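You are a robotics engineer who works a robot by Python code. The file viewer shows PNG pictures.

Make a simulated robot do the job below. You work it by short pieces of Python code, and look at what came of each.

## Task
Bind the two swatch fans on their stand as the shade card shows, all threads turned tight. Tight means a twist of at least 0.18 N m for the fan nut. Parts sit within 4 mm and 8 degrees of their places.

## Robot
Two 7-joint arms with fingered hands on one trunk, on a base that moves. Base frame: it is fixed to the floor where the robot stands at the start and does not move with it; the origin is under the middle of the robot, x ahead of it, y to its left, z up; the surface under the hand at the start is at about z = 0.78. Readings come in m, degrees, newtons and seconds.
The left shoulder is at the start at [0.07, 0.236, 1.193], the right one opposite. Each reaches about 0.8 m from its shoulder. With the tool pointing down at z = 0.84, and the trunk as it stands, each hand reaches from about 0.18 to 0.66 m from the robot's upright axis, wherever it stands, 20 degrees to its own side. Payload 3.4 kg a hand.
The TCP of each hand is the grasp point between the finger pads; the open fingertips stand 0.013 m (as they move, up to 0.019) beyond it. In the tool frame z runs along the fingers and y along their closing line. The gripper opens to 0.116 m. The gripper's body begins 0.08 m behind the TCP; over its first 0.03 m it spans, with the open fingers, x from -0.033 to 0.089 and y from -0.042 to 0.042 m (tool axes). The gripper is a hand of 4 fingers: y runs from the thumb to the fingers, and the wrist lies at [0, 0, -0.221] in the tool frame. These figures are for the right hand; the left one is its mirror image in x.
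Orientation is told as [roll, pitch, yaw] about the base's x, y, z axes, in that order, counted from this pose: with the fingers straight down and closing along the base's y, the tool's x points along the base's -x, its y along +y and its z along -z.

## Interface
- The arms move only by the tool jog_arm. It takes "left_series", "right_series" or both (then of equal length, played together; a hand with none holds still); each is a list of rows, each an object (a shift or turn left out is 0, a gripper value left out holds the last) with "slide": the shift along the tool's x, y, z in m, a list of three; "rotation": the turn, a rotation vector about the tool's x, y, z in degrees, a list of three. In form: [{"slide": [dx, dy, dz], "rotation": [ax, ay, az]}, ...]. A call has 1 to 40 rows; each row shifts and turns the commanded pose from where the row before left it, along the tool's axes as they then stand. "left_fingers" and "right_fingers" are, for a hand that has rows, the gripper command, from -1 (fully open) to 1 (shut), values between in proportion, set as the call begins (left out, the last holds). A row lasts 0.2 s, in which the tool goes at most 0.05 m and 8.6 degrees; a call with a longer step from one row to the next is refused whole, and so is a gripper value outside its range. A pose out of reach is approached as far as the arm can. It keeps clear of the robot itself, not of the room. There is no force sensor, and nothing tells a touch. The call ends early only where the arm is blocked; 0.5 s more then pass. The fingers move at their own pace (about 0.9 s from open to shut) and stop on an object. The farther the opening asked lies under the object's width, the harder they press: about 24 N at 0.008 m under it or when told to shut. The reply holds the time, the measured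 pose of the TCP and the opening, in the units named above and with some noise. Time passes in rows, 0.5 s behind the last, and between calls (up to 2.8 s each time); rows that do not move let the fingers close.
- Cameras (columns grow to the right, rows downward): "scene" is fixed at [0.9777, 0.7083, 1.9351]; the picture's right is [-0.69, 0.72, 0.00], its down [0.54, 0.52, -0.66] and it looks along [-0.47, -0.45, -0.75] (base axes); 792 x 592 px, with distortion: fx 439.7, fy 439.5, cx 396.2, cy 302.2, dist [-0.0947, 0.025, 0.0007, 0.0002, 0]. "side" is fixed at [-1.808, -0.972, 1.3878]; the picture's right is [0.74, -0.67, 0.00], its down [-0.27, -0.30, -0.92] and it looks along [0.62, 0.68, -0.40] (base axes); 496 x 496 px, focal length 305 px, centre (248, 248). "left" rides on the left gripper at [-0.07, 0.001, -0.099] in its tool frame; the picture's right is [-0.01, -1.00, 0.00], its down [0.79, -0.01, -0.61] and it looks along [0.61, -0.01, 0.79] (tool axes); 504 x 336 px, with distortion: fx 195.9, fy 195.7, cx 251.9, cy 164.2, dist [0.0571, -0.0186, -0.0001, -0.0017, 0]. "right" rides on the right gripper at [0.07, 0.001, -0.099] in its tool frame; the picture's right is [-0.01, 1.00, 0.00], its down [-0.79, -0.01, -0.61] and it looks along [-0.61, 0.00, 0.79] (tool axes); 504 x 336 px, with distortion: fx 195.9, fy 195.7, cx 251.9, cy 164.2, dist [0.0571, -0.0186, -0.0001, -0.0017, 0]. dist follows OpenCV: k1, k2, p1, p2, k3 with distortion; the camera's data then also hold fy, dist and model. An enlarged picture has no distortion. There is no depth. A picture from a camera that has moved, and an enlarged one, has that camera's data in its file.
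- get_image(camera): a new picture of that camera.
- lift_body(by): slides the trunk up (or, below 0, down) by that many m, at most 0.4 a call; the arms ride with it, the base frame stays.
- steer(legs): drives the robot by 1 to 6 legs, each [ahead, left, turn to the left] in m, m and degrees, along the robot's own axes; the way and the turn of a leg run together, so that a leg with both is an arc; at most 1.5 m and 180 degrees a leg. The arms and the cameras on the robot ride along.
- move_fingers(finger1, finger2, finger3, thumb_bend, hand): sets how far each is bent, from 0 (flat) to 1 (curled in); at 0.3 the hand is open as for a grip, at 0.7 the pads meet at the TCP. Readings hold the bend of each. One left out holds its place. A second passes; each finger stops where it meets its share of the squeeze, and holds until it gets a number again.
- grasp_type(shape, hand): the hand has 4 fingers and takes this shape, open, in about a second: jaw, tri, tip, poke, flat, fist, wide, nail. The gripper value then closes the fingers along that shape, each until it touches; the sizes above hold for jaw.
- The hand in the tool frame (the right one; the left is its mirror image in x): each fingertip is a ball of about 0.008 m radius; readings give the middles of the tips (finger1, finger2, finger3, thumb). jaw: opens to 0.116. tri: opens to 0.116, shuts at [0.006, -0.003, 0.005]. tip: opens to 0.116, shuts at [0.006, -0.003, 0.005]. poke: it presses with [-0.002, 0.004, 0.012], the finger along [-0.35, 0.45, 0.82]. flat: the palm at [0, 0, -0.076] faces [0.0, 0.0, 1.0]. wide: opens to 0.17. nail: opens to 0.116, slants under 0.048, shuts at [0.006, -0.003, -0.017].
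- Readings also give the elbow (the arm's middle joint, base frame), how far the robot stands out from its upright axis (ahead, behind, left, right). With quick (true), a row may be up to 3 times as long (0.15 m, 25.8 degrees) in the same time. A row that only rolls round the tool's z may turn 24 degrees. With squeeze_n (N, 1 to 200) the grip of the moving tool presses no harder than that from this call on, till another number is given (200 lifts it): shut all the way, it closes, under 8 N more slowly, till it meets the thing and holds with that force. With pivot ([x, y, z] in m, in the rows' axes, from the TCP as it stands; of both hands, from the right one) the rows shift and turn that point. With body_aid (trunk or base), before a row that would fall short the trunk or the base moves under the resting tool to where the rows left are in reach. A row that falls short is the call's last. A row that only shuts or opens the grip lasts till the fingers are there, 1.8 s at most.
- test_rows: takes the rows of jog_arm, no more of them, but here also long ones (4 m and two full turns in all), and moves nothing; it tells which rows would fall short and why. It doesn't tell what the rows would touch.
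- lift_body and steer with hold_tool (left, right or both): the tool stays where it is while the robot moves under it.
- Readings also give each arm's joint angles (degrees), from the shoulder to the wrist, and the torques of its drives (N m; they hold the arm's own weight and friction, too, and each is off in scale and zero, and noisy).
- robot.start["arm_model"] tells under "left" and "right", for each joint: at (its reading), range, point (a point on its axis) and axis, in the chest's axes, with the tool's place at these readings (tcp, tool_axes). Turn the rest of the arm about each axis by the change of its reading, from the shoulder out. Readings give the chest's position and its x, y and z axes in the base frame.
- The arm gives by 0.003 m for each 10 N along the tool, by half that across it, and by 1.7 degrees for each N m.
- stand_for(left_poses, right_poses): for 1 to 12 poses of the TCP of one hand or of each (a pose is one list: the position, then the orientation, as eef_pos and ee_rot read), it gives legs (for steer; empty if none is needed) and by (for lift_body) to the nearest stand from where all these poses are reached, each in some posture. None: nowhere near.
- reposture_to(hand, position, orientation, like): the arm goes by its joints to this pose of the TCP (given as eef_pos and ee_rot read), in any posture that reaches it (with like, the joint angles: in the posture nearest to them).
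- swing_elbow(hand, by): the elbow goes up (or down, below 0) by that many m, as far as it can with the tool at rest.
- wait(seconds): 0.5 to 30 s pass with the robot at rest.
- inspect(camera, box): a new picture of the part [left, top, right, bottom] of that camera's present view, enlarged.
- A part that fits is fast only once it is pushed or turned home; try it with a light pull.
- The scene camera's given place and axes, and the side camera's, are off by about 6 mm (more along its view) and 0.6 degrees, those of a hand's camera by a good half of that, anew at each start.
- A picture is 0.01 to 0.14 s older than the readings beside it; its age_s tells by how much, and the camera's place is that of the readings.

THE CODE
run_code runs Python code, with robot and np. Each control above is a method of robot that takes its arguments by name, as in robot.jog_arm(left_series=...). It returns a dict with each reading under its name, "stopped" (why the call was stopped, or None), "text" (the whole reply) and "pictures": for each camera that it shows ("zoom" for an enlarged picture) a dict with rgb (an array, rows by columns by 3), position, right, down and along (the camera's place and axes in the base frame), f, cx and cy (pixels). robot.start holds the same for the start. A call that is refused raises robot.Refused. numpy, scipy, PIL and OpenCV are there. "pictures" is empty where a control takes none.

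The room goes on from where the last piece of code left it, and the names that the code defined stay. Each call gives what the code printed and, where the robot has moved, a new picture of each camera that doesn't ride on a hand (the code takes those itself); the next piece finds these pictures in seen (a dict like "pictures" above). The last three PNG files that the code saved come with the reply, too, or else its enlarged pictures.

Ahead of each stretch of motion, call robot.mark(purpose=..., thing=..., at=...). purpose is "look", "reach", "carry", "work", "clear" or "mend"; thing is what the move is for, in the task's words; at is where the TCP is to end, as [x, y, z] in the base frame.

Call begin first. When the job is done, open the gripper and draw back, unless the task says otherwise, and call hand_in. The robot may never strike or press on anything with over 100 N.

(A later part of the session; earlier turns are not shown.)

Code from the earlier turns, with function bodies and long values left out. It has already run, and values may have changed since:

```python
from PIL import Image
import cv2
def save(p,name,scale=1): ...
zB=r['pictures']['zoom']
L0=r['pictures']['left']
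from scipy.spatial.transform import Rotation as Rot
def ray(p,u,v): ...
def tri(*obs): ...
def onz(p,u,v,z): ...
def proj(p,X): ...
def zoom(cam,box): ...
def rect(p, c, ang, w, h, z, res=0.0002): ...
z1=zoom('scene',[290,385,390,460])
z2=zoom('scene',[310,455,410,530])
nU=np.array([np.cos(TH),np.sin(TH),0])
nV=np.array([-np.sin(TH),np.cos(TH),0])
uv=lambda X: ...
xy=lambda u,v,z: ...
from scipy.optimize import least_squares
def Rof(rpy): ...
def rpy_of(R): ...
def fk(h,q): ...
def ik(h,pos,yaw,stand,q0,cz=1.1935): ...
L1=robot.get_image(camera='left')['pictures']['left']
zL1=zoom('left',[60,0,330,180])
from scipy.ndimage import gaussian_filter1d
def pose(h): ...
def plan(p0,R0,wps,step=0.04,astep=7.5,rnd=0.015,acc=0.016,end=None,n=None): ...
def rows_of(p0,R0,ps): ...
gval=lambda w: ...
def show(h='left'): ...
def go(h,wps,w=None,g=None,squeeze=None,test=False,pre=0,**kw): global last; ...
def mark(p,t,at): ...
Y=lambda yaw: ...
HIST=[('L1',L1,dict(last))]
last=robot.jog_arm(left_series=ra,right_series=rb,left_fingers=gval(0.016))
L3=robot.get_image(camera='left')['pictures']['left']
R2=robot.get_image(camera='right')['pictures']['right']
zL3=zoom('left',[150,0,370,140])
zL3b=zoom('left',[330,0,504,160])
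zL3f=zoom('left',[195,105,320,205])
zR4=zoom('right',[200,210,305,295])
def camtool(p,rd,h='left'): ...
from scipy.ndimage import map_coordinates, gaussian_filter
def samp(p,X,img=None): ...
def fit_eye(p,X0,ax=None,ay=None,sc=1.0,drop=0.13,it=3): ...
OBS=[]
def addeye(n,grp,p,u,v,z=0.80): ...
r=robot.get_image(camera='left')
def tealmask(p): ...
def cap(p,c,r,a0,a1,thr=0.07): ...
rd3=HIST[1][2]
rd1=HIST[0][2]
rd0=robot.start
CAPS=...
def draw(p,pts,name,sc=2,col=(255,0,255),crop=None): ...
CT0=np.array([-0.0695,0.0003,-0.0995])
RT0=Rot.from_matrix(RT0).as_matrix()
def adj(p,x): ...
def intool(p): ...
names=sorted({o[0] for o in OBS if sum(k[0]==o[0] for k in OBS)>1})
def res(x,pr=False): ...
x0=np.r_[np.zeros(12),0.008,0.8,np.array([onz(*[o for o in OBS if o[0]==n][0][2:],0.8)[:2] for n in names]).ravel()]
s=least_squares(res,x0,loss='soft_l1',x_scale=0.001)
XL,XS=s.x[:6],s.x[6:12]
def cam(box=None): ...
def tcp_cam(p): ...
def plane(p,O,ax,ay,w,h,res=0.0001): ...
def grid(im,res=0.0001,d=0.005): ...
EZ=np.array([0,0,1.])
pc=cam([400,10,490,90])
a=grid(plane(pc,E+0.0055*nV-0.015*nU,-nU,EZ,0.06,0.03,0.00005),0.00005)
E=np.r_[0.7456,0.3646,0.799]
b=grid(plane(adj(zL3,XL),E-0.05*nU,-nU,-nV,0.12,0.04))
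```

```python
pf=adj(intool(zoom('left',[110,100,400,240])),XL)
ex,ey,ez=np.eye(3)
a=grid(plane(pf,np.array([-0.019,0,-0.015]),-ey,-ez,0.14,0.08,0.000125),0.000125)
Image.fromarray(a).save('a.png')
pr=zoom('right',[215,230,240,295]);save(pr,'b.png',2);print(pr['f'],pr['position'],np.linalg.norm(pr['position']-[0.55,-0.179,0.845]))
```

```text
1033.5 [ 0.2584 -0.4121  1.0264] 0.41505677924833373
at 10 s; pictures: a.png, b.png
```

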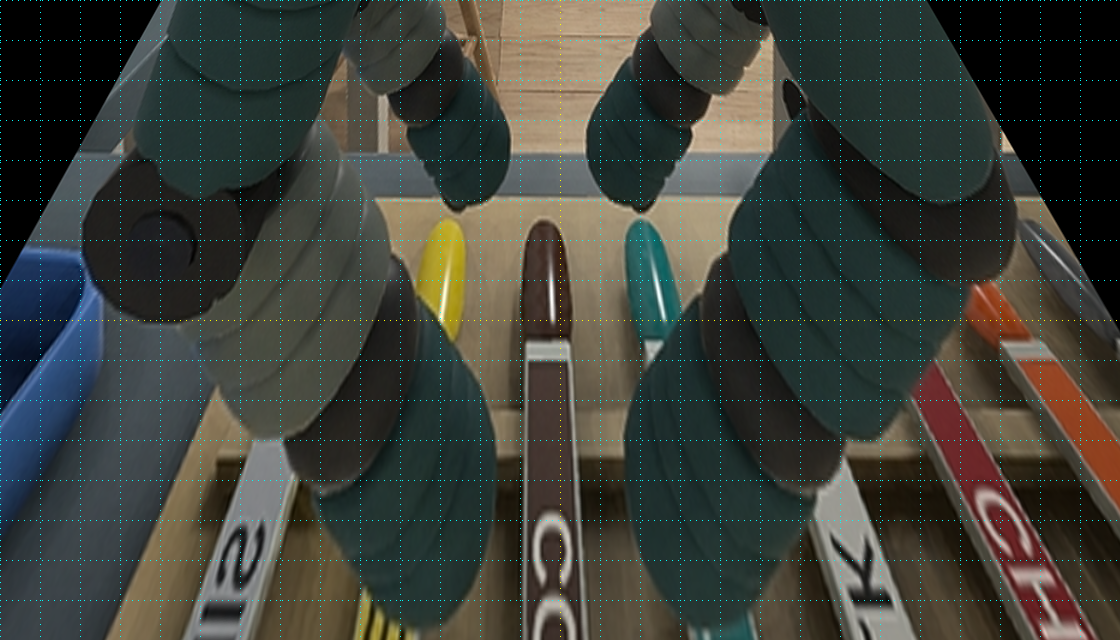

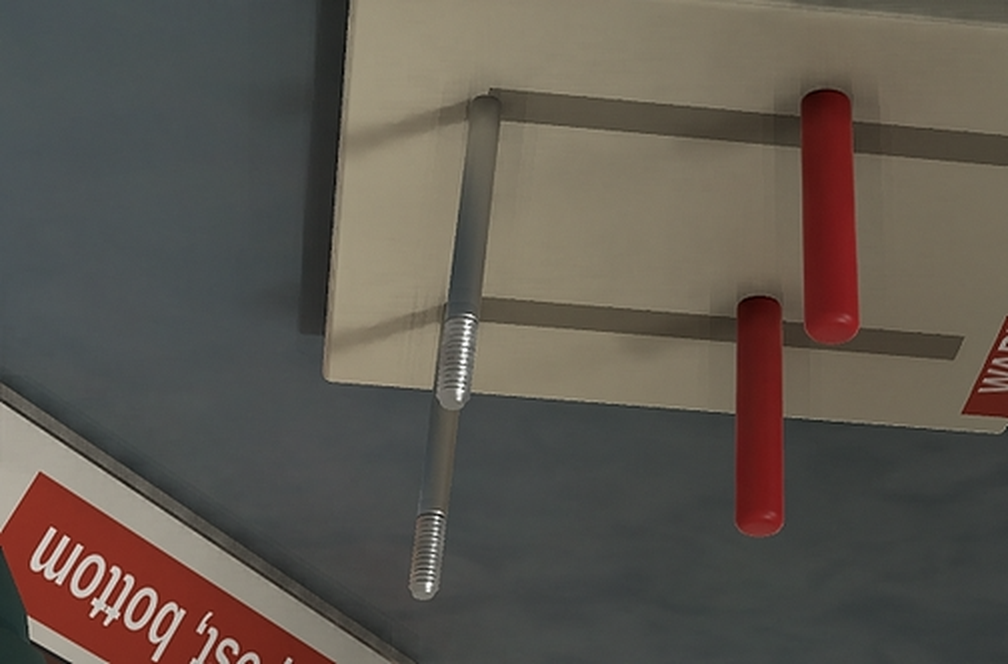

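```python
def sampc(p,X):
    q=proj(p,X.reshape(-1,3));return np.stack([map_coordinates(p['rgb'][...,c].astype(float),[q[:,1],q[:,0]],order=1,cval=np.nan) for c in range(3)],-1).reshape(X.shape[:-1]+(3,))
def fit_line(p,E,d,n,s0=15,s1=75,rng=3.0):
    """E eye centre, d direction eye->tip, n up normal. Returns offset at the eye (m) and the angle (rad) to the left."""
    l=np.cross(n,d);ss=np.arange(s0,s1,1.0);tt=np.arange(-11,11.01,0.05)
    I=sampc(p,E+ss[:,None,None]*d/1000+tt[None,:,None]*l/1000)
    G=np.linalg.norm(np.gradient(gaussian_filter1d(np.log(np.nan_to_num(I,nan=100)+12),2,axis=1),axis=1),axis=2)
    G=gaussian_filter1d(G,3,axis=1);G=np.sqrt(G/ (G.max(1,keepdims=True)+1e-6))
    best=(-1,0,0);oo=np.arange(-rng,rng+.01,0.05);k=(ss-ss[0])/(ss[-1]-ss[0]);ii=np.arange(len(ss))
    A,B=np.meshgrid(oo,oo,indexing='ij');C=A[...,None]*(1-k)+B[...,None]*k
    g=lambda o: G[ii,np.clip(np.round((C+o+11)/0.05).astype(int),0,len(tt)-1)]
    sc=(np.sqrt(g(5.3)*g(-5.3))).mean(2);i,j=np.unravel_index(sc.argmax(),sc.shape)
    ang=(oo[j]-oo[i])/(ss[-1]-ss[0]);return (oo[i]-ang*ss[0])/1000,ang,sc.max()
def dirof(yaw): return -np.array([np.cos(np.radians(yaw)),np.sin(np.radians(yaw)),0])   # eye->tip for a hand of that yaw
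def boxfor(p,pts,m=6):
    q=proj(p,np.array(pts));return [max(0,q[:,0].min()-m),max(0,q[:,1].min()-m),min(504,q[:,0].max()+m),min(336,q[:,1].max()+m)]
def overlay(p,E,d,n,name,extra=()):
    l=np.cross(n,d);an=np.linspace(0,2*np.pi,48);C=np.cos(an)[:,None]*d+np.sin(an)[:,None]*l
    pts=[E+0.0035*C,E+0.008*C]+[E+np.arange(0.008,0.09,0.002)[:,None]*d+o*l for o in(-0.0055,0.0055)]+list(extra)
    draw(p,proj(p,np.vstack(pts)),name)
def measure(E,yaw,name='a.png',dark=False,s1=75):
    full=cam();d=dirof(yaw);l=np.cross(EZ,d)
    p=cam(boxfor(full,[E-0.012*d+0.03*l,E-0.012*d-0.03*l,E+0.088*d]))
    if not dark: E,ri,ro,e=fit_eye(p,E)
    else: ri=ro=e=0
    o,a,sc=fit_line(p,E,d,EZ,s1=s1);yaw=yaw+np.degrees(a);overlay(p,E,dirof(yaw),EZ,name)
    print('eye',E,'ri,ro,e',round(ri,2),round(ro,2),round(e,2),'yaw',round(yaw,2),'line off mm',round(o*1000,2),round(sc,2))
    return E,yaw,p
def rel(p,wps):
    """targets given in the camera-derived frame -> frame of the readings"""
    Pc,Rc=tcp_cam(p);P,R=pose('left');dR=R@Rc.T
    return [(np.array(q)-Pc+P,None if Q is None else dR@Q) for q,Q in wps]
ZT=0.799;SG=0.0476
E,yaw,p=measure(np.r_[0.7456,0.3646,ZT],-22)
G=E+SG*dirof(yaw);G[2]=ZT+0.0053
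mark('reach','COCOA swatch stick',G)
go('left',rel(p,[(G+[0,0,0.014],Y(yaw))]),w=0.013)
E2,yaw2,p=measure(E,yaw,'b.png')
Pc,Rc=tcp_cam(p);print('tcp_cam',Pc,rpy_of(Rc),'want',G+[0,0,0.014],'eye in tool',Rc.T@(E2-Pc));print(last['left_fingertips'])
```

```text
eye [0.7456 0.3646 0.799 ] ri,ro,e 3.57 7.87 0.05 yaw -22.15 line off mm -0.46 0.91
t 10.9 left [0.703, 0.3834, 0.8179] [0.0, 0.0, -22.0] w 0.0123 q [17.6, 101.6, -54.8, 112.3, -93.5, 51.7, -68.2] stop None
eye [0.7464 0.3636 0.799 ] ri,ro,e 3.55 7.84 0.03 yaw -22.24 line off mm -0.37 0.88
tcp_cam [0.7026 0.3826 0.8177] [  0.0605  -0.0662 -22.1139] want [0.7015 0.3825 0.8183] eye in tool [-0.0476 -0.0012  0.0188]
[[-0.0188, 0.0135, 0.0053], [0.0192, 0.0136, 0.0054], [0.0191, -0.0143, 0.0048], [-0.0192, -0.0154, 0.0043]]
at 11 s; pictures: scene, side, a.png, b.png
```

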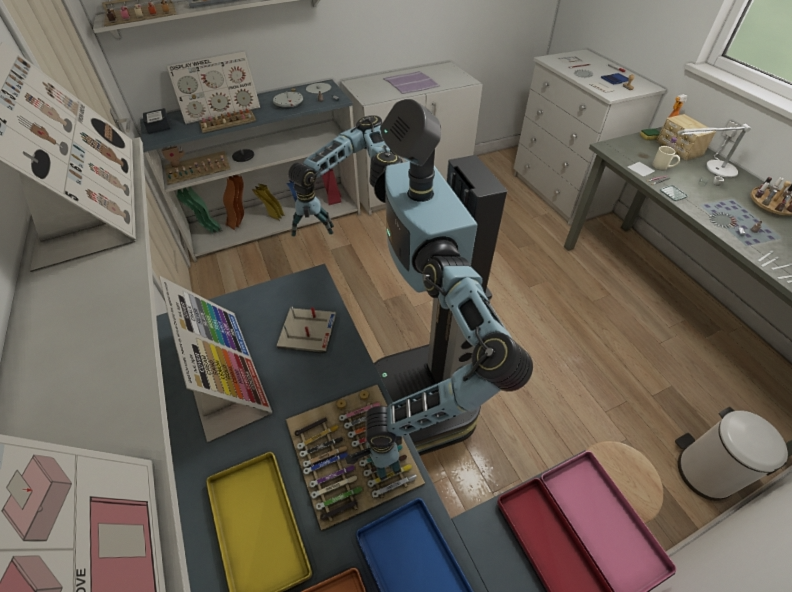

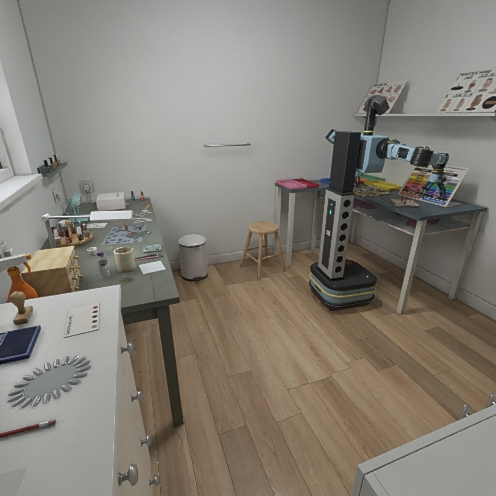

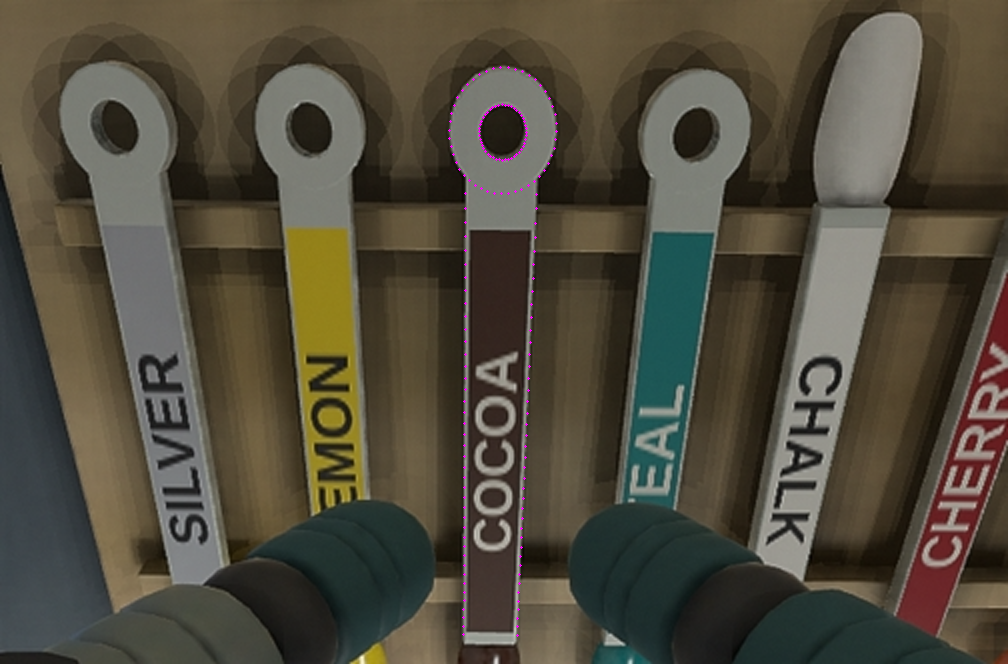

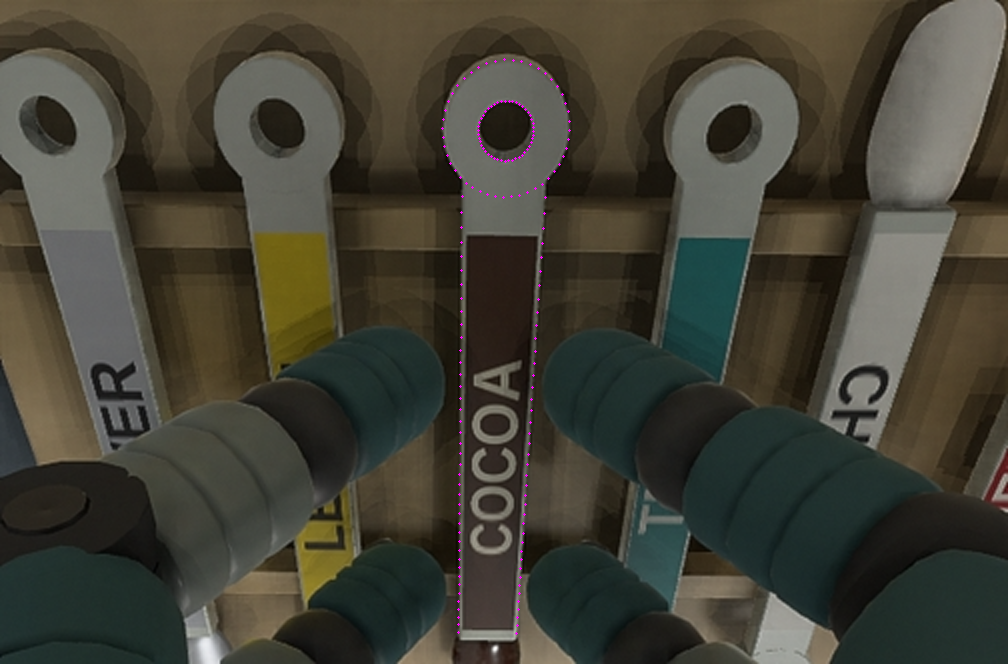

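```python
def fit_line(p,E,d,n,s0=15,s1=75,rng=3.0,hw=(5.0,5.5)):
    l=np.cross(n,d);ss=np.arange(s0,s1,1.0);tt=np.arange(-12,12.01,0.05)
    I=sampc(p,E+ss[:,None,None]*d/1000+tt[None,:,None]*l/1000)
    G=np.linalg.norm(np.gradient(gaussian_filter1d(np.log(np.nan_to_num(I,nan=100)+12),1.5,axis=1),axis=1),axis=2)
    G=gaussian_filter1d(G,2,axis=1);G=np.sqrt(G/ (G.max(1,keepdims=True)+1e-6))
    oo=np.arange(-rng,rng+.01,0.05);k=(ss-ss[0])/(ss[-1]-ss[0]);ii=np.arange(len(ss))
    A,B=np.meshgrid(oo,oo,indexing='ij');C=A[...,None]*(1-k)+B[...,None]*k
    g=lambda o: G[ii,np.clip(np.round((C+o+12)/0.05).astype(int),0,len(tt)-1)]
    sc=sum(np.sqrt(g(w)*g(-w)).mean(2) for w in hw)/len(hw);i,j=np.unravel_index(sc.argmax(),sc.shape)
    ang=(oo[j]-oo[i])/(ss[-1]-ss[0]);return (oo[i]-ang*ss[0])/1000,ang,sc.max()
def T(p):
    """calibrated picture, camera given in the tool frame"""
    t=adj(intool(L3),XL);q=dict(p)
    for k in('position','right','down','along'): q[k]=t[k]
    return q
def label_ends(p,E,d,n):
    l=np.cross(n,d);out=[]
    for s in (13,87):
        ss=np.arange(s-2.5,s+2.0,0.02);I=sampc(p,E+ss[:,None,None]*d/1000+np.arange(-3.5,3.6,0.5)[None,:,None]*l/1000).mean(1)
        g=np.linalg.norm(np.gradient(gaussian_filter1d(I,5,axis=0),axis=0),axis=1);out.append(ss[np.nanargmax(g)] if np.isfinite(g).any() else np.nan)
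    return np.array(out)
def tipgap(p):
    t=T(p);m=tealmask(p);out=[]
    for x,sg in((-0.019,1),(0.019,1),(0.019,-1),(-0.019,-1)):
        yy=np.arange(0.004,0.012,0.00005);v=samp(t,np.stack([np.full_like(yy,x),sg*yy,np.full_like(yy,0.005)],1),m)
        out.append(sg*yy[np.argmax(np.gradient(gaussian_filter1d(v,2)))]*1000)
    return np.round(out,2)
print(fit_line(p,E2,dirof(yaw2),EZ),tipgap(p),tipgap(adj(zL3f,XL)),label_ends(p,E2,dirof(yaw2),EZ))
pa=adj(zL3,XL);print(label_ends(pa,E,dirof(yaw),EZ))
for pp,EE in((p,E2),(pa,E)):
    Es=[fit_eye(pp,EE+k*0.029*nV)[0] for k in(-1,0,1,2)];print(np.linalg.norm(np.diff(Es,axis=0),axis=1)*1000,pp['position'])
```

```text
(np.float64(-1.2711864406790272e-05), np.float64(0.000847457627118641), np.float64(0.7571089782626009)) [ 6.3   6.45 -6.8  -6.65] [ 7.85  8.1  -8.4  -8.1 ] [13.06 87.28]
[13.   87.04]
[28.9016 28.8689 28.8962] [0.7714 0.3586 0.9148]
[29.0004 28.9506 28.9862] [0.7616 0.3628 0.9654]
at 11 s; pictures: none, as the robot has not moved
```

```python
def eye_tool(p,E):
    Pc,Rc=tcp_cam(p);return Rc.T@(E-Pc)
E=E2.copy();E[2]=0.7987;yaw=yaw2
G=E+SG*dirof(yaw)+0.00018*np.cross(dirof(yaw),EZ);G[2]=E[2]+0.0052
print(Y(yaw)[:,1],np.cross(dirof(yaw),EZ))
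go('left',rel(p,[(G,Y(yaw))]),step=0.008,acc=0.004)
E3,yaw3,p=measure(E,yaw,'a.png')
print(eye_tool(p,E3),tipgap(p),last['left_fingertips'])
Es=[fit_eye(p,E3+k*0.029*nV)[0] for k in(-1,0,1)];print(np.linalg.norm(np.diff(Es,axis=0),axis=1)*1000,p['position'])
```

```text
[0.3785 0.9256 0.    ] [ 0.3785  0.9256 -0.    ]
t 11.8 left [0.7025, 0.3831, 0.8034] [0.0, 0.0, -22.0] w 0.0134 q [16.7, 99.6, -55.2, 110.8, -95.2, 50.9, -67.7] stop None
eye [0.7466 0.3628 0.7987] ri,ro,e 3.55 7.87 0.05 yaw -22.63 line off mm 0.05 0.77
[-0.0479 -0.0014  0.0053] [ 6.3   6.15 -6.65 -5.8 ] [[-0.0188, 0.0135, 0.0053], [0.0192, 0.0136, 0.0054], [0.0191, -0.0143, 0.0048], [-0.0192, -0.0154, 0.0043]]
[28.983  30.7986] [0.7713 0.3582 0.9011]
at 12 s; pictures: scene, side, a.png
```

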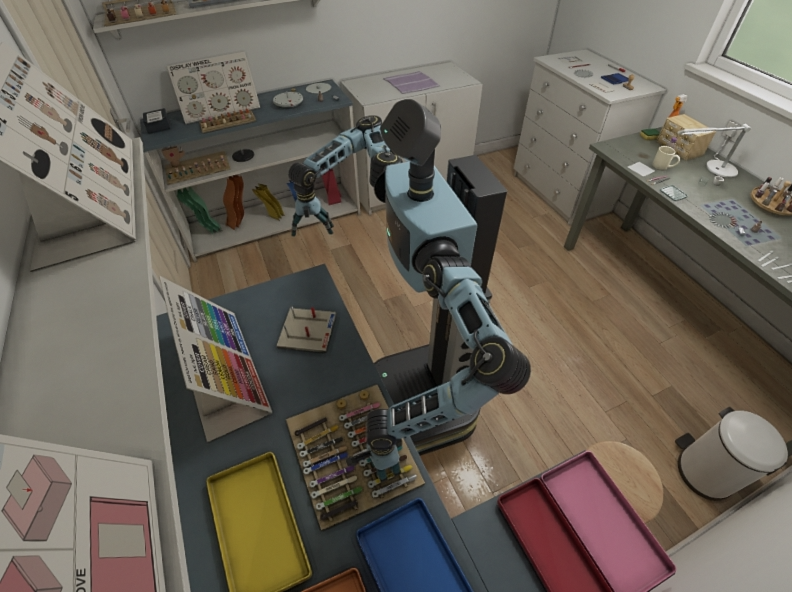

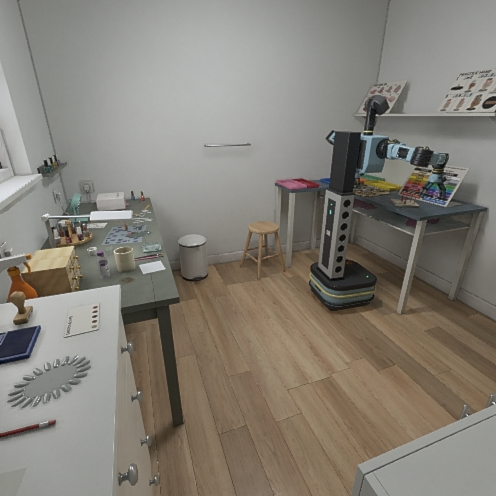

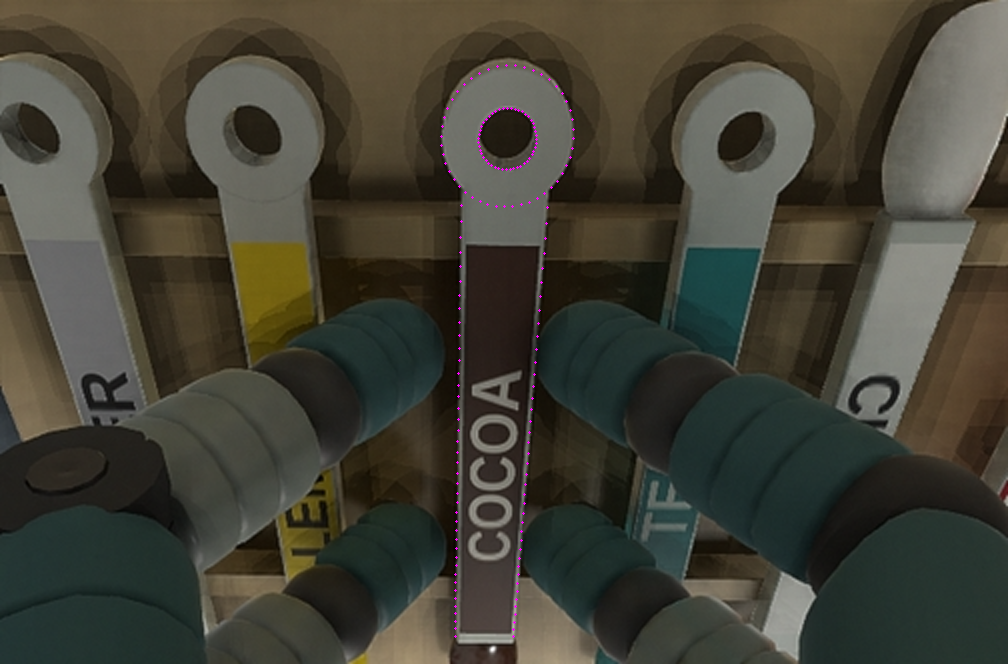

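```python
P,R=pose('left')
mark('carry','COCOA swatch stick',P+[0,0,0.03])
go('left',[(P+[0,0,0.03],None)],g=1.0,squeeze=12,pre=3,step=0.015,acc=0.006)
print(last['left_fingertips'],last['left_bend'])
def held(name='a.png',dark=False,E0=None):
    p=T(cam([215,0,300,130]));d=ex.copy();n=-ez
    E=np.array([-SG,0,0.005]) if E0 is None else E0
    E,ri,ro,e=fit_eye(p,E);o,a,sc=fit_line(p,E,d,n);le=label_ends(p,E,d,n)
    print('held eye',E*1000,'ri,ro',round(ri,2),round(ro,2),round(e,2),'off',round(o*1000,2),'ang',round(np.degrees(a),2),'label',le)
    overlay(p,E,d+a*np.cross(n,d),n,name);return E,a,p
Eh,ah,ph=held()
```

```text
t 14.3 left [0.702, 0.3837, 0.8337] [0.0, -0.1, -22.1] w 0.0082 q [18.3, 104.3, -54.1, 114.2, -91.4, 52.3, -68.7] stop None
[[-0.0186, 0.0109, 0.0053], [0.0183, 0.0109, 0.004], [0.0195, -0.0109, 0.0041], [-0.0187, -0.0117, 0.0044]] [0.68, 0.68, 0.68, 0.67]
held eye [-47.7854   0.3196   5.    ] ri,ro 3.56 7.94 0.06 off -0.32 ang 1.21 label [13.12   nan]
at 14 s; pictures: scene, side, a.png
```

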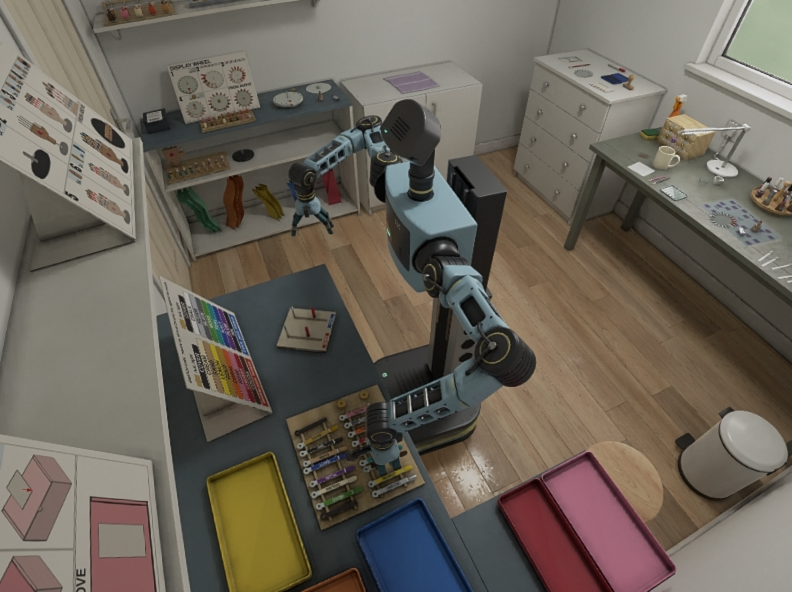

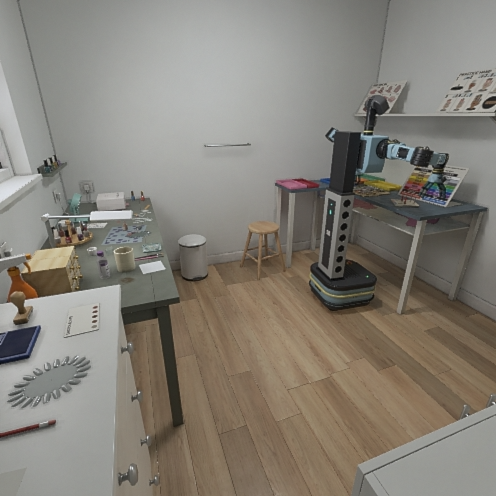

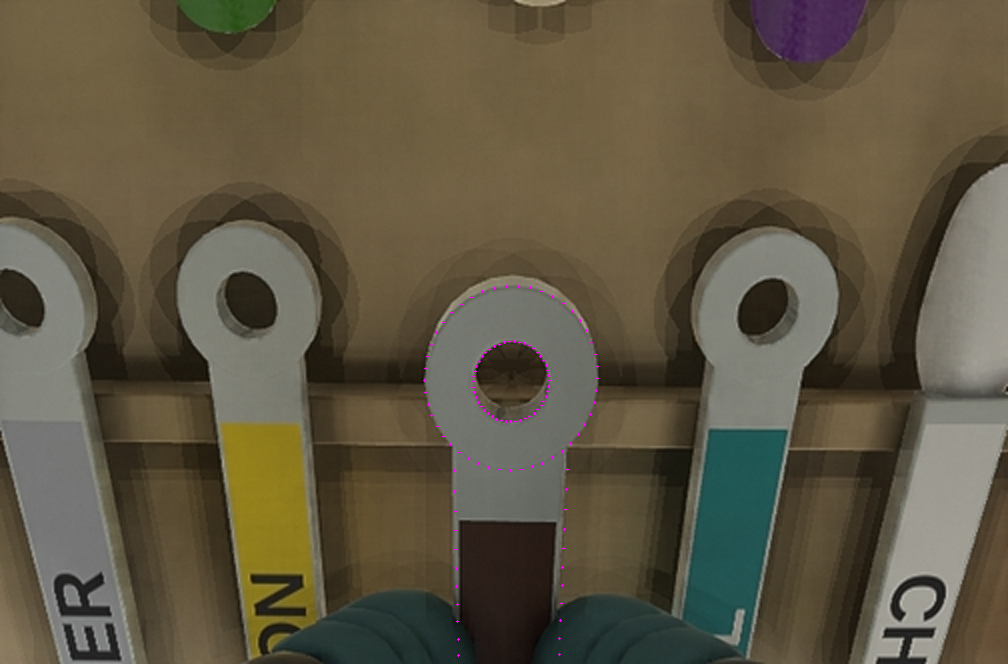

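```python
sB=adj(zB,XS);l1=adj(L1,XL)
# stand features: scene zoom (zB), left camera from the start of the job (L1, 2x px)
for n,a,b in (('warmpin',(389,293),(886,88)),('coolpin',(437,143),(950,137)),('corner',(540,471),(738,128)),('corner2',(618,174),(858,200))):
    print(n,*tri((sB,*a),(l1,b[0]/2,b[1]/2)))
for zt in (0.791,):
    im,f=rect(sB,(0.55,-0.115),-53,0.2,0.2,zt,0.0002);Image.fromarray(grid(im,0.0002,0.01)).save('a.png')
print(onz(sB,219,282,0.847),onz(sB,274,131,0.847),onz(sB,245,366,0.791),onz(sB,297,217,0.791))
```

```text
warmpin [ 0.5663 -0.0955  0.8328] [0. 0.]
coolpin [ 0.5042 -0.1407  0.8377] [0.0005 0.0005]
corner [ 0.5699 -0.0066  0.7936] [0.0032 0.0032]
corner2 [ 0.4355 -0.1133  0.7792] [0.0002 0.0002]
[ 0.6153 -0.1392  0.847 ] [ 0.551  -0.1875  0.847 ] [ 0.6158 -0.1391  0.791 ] [ 0.552  -0.1872  0.791 ]
at 14 s; pictures: a.png
```

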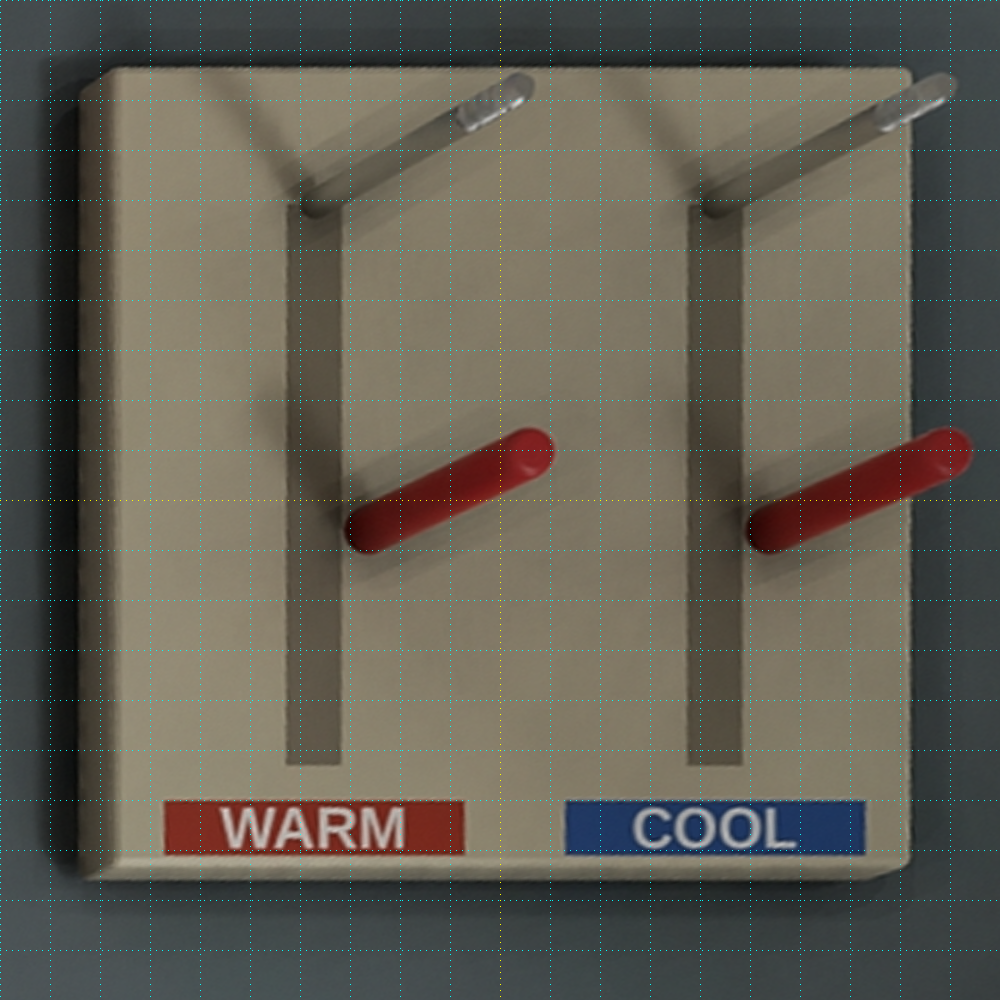

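```python
YS=-53.0;dS=dirof(YS);lS=np.cross(EZ,dS)
POST={'WARM':np.r_[0.6155,-0.1391,0.848],'COOL':np.r_[0.5515,-0.1873,0.848]}
P,R=pose('left');H=POST['WARM']+(SG+0.013)*dS+[0,0,0.024]
mid=P+(H-P)*0.25;mid[2]=0.875
mark('carry','COCOA swatch stick',H)
go('left',[(mid,Y(-28)),(H,Y(YS))],step=0.046)
p=cam([170,0,340,113]);save(p,'a.png',2);pw1=p;Pw1=tcp_cam(p);print(Pw1[0],rpy_of(Pw1[1]))
pr=zoom('right',[195,262,265,308]);save(pr,'b.png',2);prw1=pr
```

```text
t 17.5 left [0.578, -0.0924, 0.8724] [-0.1, 0.3, -52.9] w 0.0082 q [56.9, 12.7, -70.6, 92.8, -121.9, 101.1, -43.9] stop None
[ 0.5781 -0.0934  0.8708] [ -0.1084   0.3497 -52.8777]
at 17 s; pictures: scene, side, a.png, b.png
```

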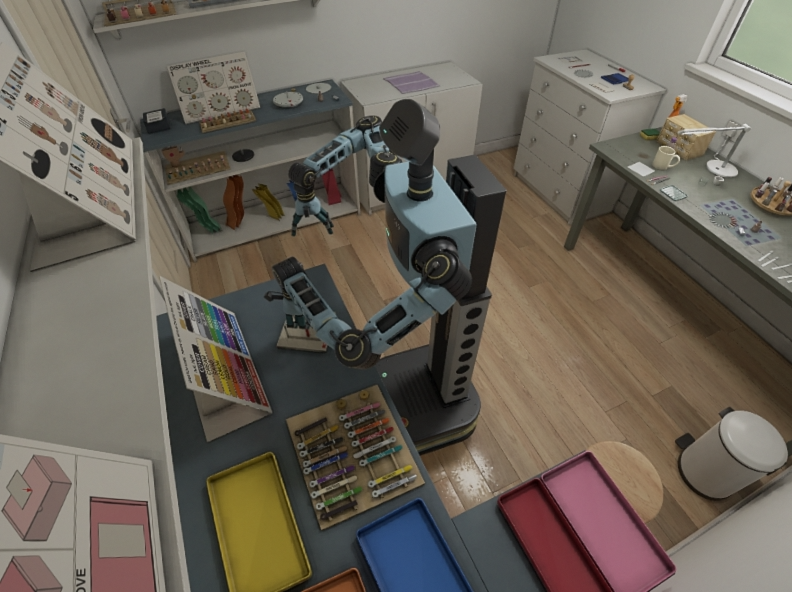

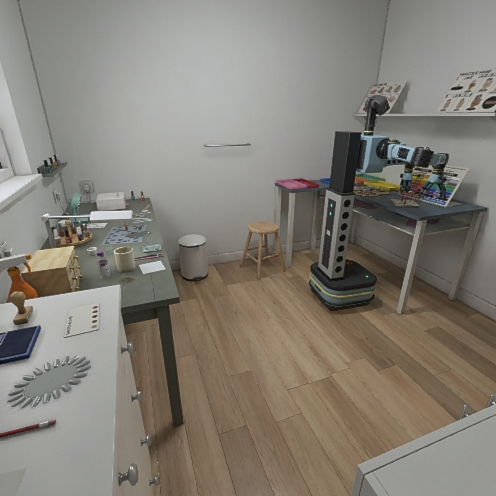

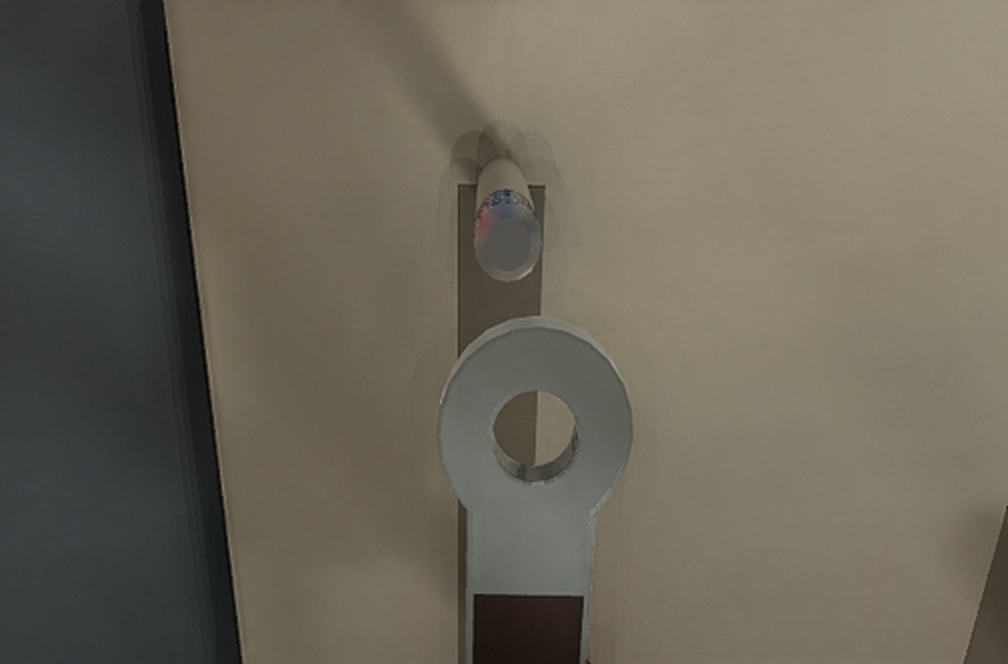

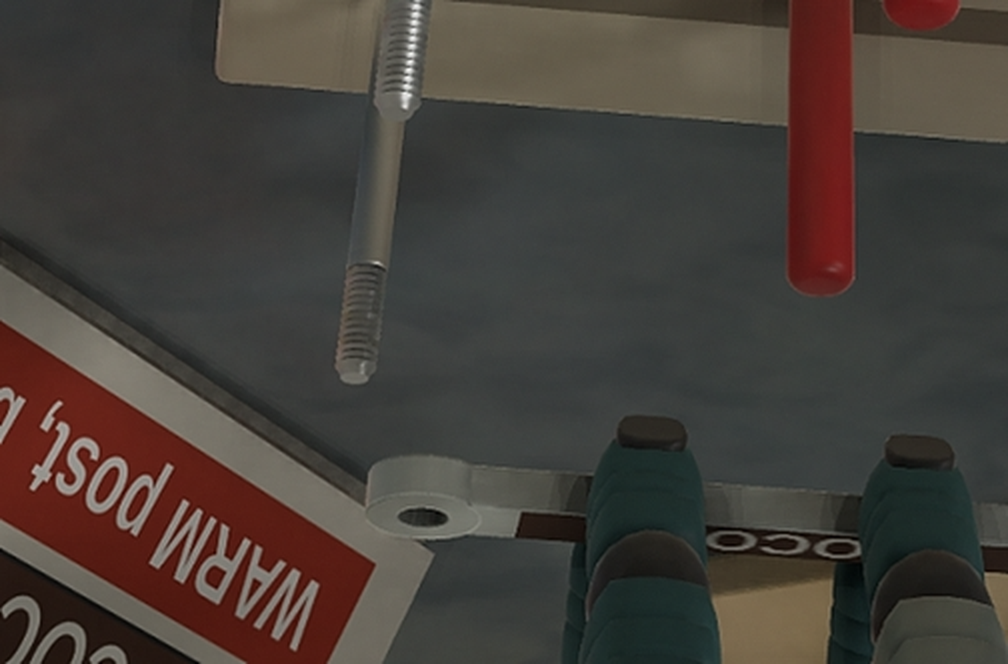

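```python
Pc,Rc=Pw1
Et,ri,ro,e=fit_eye(T(p),Eh,drop=0.08);print(Et,ri,ro,e)
print('manual',onz(T(p),535/2,436/2,0.005))
Et=onz(T(p),535/2,436/2,0.005)
Ew=Pc+Rc@Et
o,d=ray(pr,422/2,517/2);v=Ew-o;sh=v-d*(v@d);print('right cam shift',sh)
pr2=dict(pr);pr2['position']=pr['position']+sh
X,rs=tri((p,507/2,245/2),(pr2,355/2,378/2));print('post top',X,rs,'in tool',Rc.T@(X-Pc))
r4=dict(zR4);r4['position']=zR4['position']+sh
print('line end',tri((p,501.5/2,185/2),(r4,266/2,393/2)))
a=onz(p,458/2,185/2,0.792);b=onz(p,546/2,185/2,0.792);print('line width',np.linalg.norm(a-b),(a+b)/2)
for n,q in (('pin top',(822,282)),):
    o,d=ray(pr2,q[0]/2,q[1]/2);c=X+0.066*dS+0.0108*lS;t=((c-o)[:2]@d[:2])/(d[:2]@d[:2]);print(n,o+t*d,c)
print(last['left_elbow'],last['left_fingertips'])
im=grid(plane(p,X,-lS*-1,-dS,0.03,0.05,0.00005),0.00005);Image.fromarray(im).save('a.png')
```

```text
[-0.0479 -0.0004  0.005 ] 3.599924512996834 7.729058078777912 0.0872331387832519
manual [-0.048  -0.0004  0.005 ]
right cam shift [ 0.0016 -0.0063 -0.0081]
post top [ 0.6152 -0.1394  0.848 ] [0. 0.] in tool [-0.0593  0.0019  0.0224]
line end (array([ 0.6153, -0.1398,  0.7914]), array([0.0006, 0.0006]))
line width 0.01097607746564666 [ 0.6149 -0.1394  0.792 ]
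pin top [ 0.5673 -0.0936  0.8355] [ 0.5669 -0.0932  0.848 ]
[0.6002, 0.2094, 1.0523] [[-0.0193, 0.0105, 0.0036], [0.0183, 0.0109, 0.004], [0.0195, -0.0109, 0.0041], [-0.0187, -0.0117, 0.0044]]
at 17 s; pictures: a.png
```

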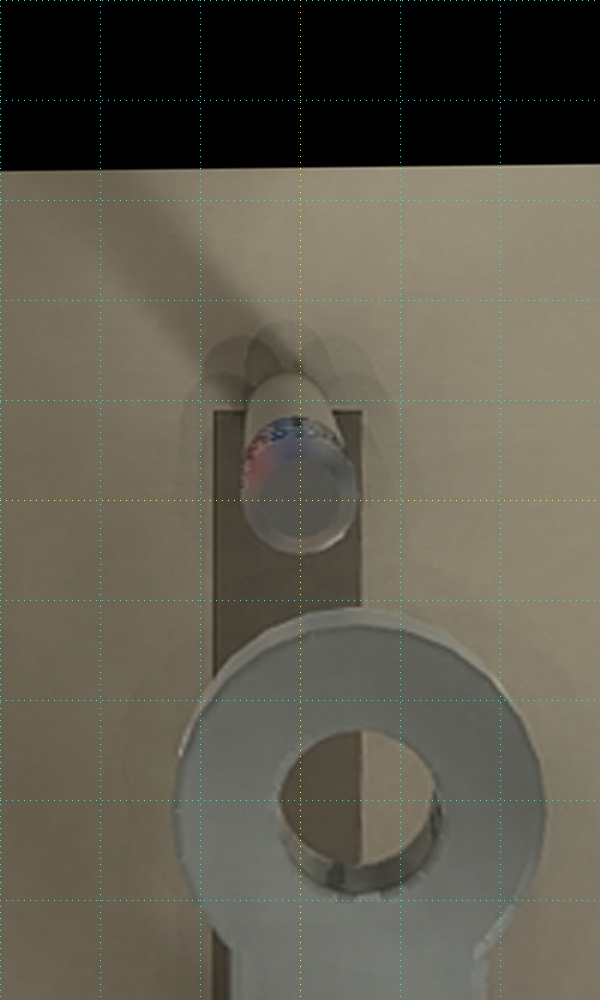

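```python
POST['WARM']=X.copy();POST['COOL']=X+0.080*lS
Rg=Y(YS);G=POST['WARM']+[0,0,0.007]-Rg@Et
mark('carry','COCOA swatch stick',G)
go('left',rel(p,[(G,Rg)]),step=0.01,acc=0.004)
def look_post(nm,Et,zp=None):
    p=cam([228,22,288,66]);Pc,Rc=tcp_cam(p);pt=T(p)
    im=grid(plane(pt,Et,-ey,-ex,0.024,0.024,0.00004),0.00004,0.002)
    X=POST[nm];Xt=Rc.T@(X-Pc);im2=grid(plane(pt,np.r_[Et[:2],Xt[2]],-ey,-ex,0.024,0.024,0.00004),0.00004,0.002)
    Image.fromarray(np.hstack([im,im2])).save('a.png')
    q=proj(RC0,X+[0,0,0.004])[0];pr=zoom('right',[q[0]-14,q[1]-14,q[0]+40,q[1]+14]);save(pr,'b.png',2)
    print('post in tool (by readings)',Xt*1000,'eye',Et*1000,rpy_of(Rc));return p,pr
RC0=dict(R2);RC0['position']=R2['position']+sh
p,pr=look_post('WARM',Et)
```

```text
t 19.2 left [0.5878, -0.0988, 0.8594] [0.0, -0.2, -53.0] w 0.0082 q [56.9, 12.1, -71.5, 89.7, -123.1, 98.6, -45.7] stop None
post in tool (by readings) [-48.5057  -1.5     12.076 ] eye [-47.958   -0.4345   5.    ] [  0.0166  -0.2721 -52.8784]
at 19 s; pictures: scene, side, a.png, b.png
```

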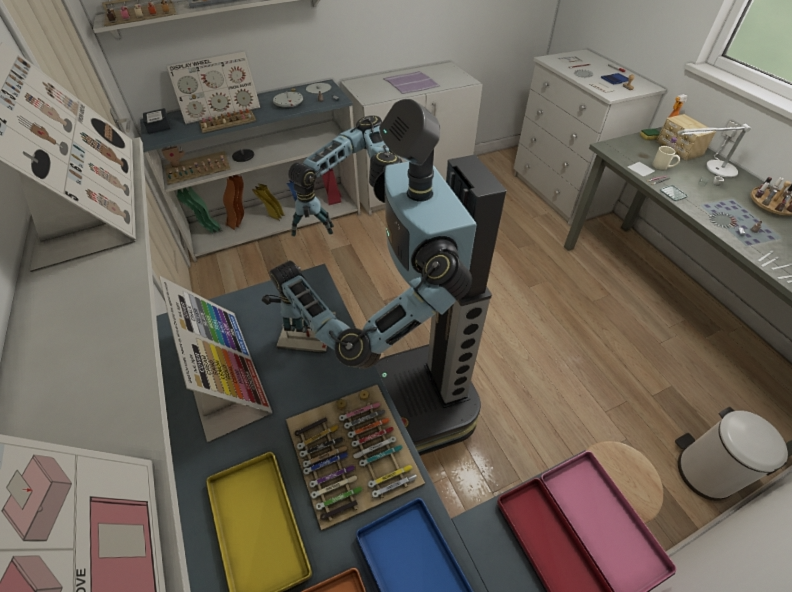

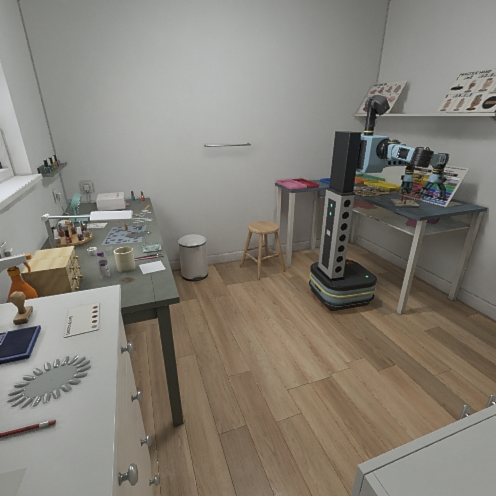

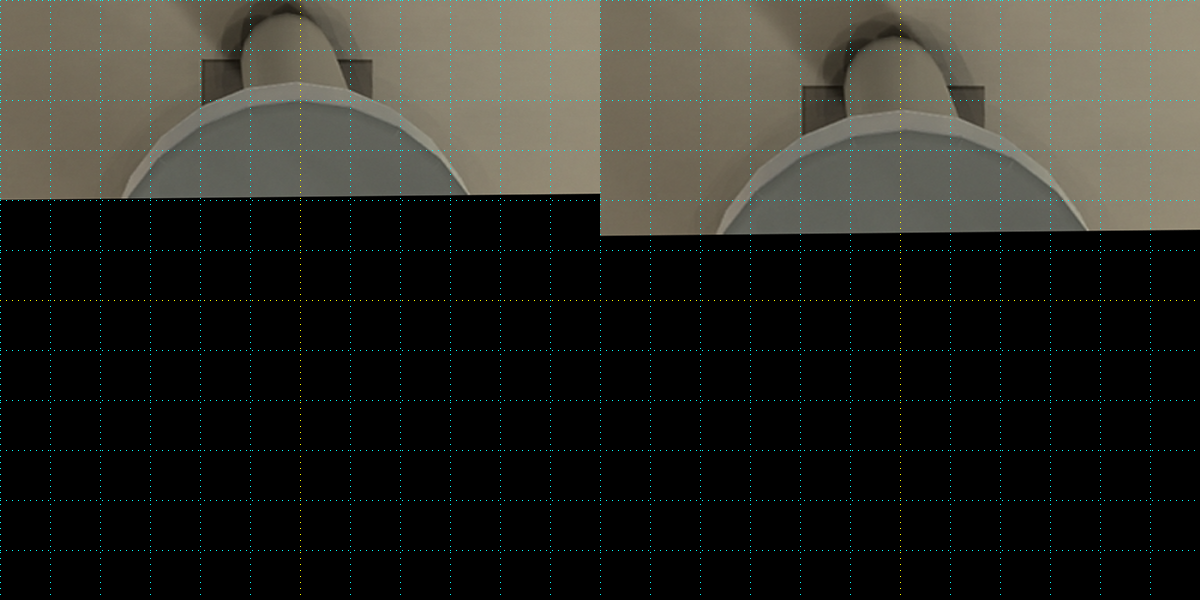

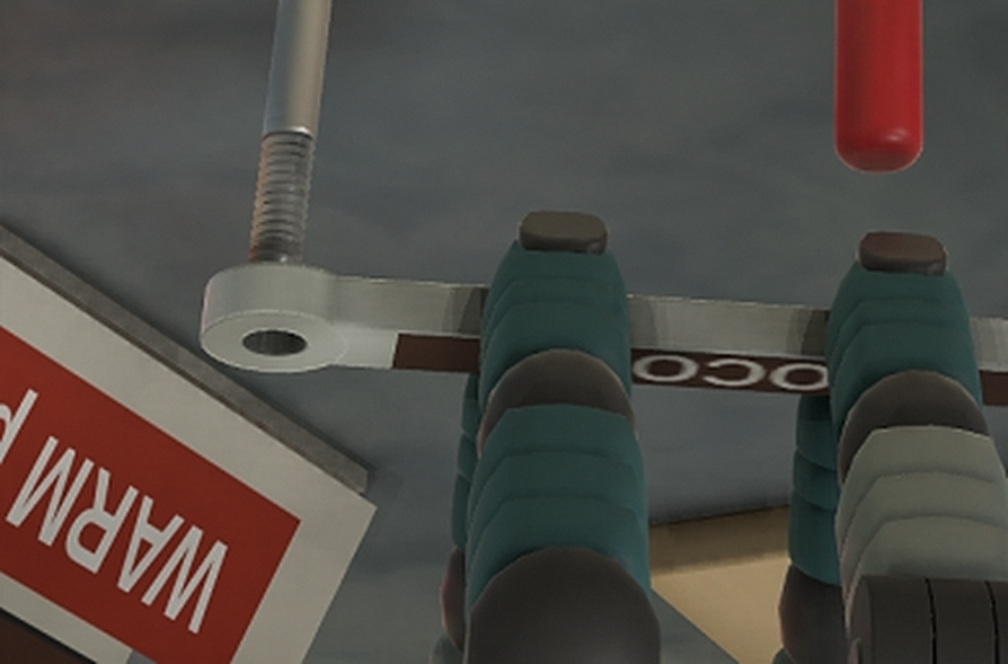

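```python
LT=adj(intool(L3),XL)
def look_post(nm,Et,zp=None):
    q=proj(LT,Et)[0];p=cam([q[0]-36,q[1]-32,q[0]+36,q[1]+26]);Pc,Rc=tcp_cam(p);pt=T(p)
    X=POST[nm];Xt=Rc.T@(X-Pc)
    im=grid(plane(pt,Et,-ey,-ex,0.02,0.02,0.00004),0.00004,0.002)
    im2=grid(plane(pt,np.r_[Et[:2],Xt[2]],-ey,-ex,0.02,0.02,0.00004),0.00004,0.002)
    Image.fromarray(np.hstack([im,im2])).save('a.png')
    q=proj(RC0,X+[0,0,0.004])[0];pr=zoom('right',[q[0]-14,q[1]-14,q[0]+40,q[1]+14]);save(pr,'b.png',2)
    print('post in tool (by readings)',Xt*1000,'eye',Et*1000,rpy_of(Rc));return p,pr
p,pr=look_post('WARM',Et);save(p,'c.png',2)
```

```text
post in tool (by readings) [-48.5057  -1.5     12.076 ] eye [-47.958   -0.4345   5.    ] [  0.0166  -0.2721 -52.8784]
at 19 s; pictures: a.png, b.png, c.png
```

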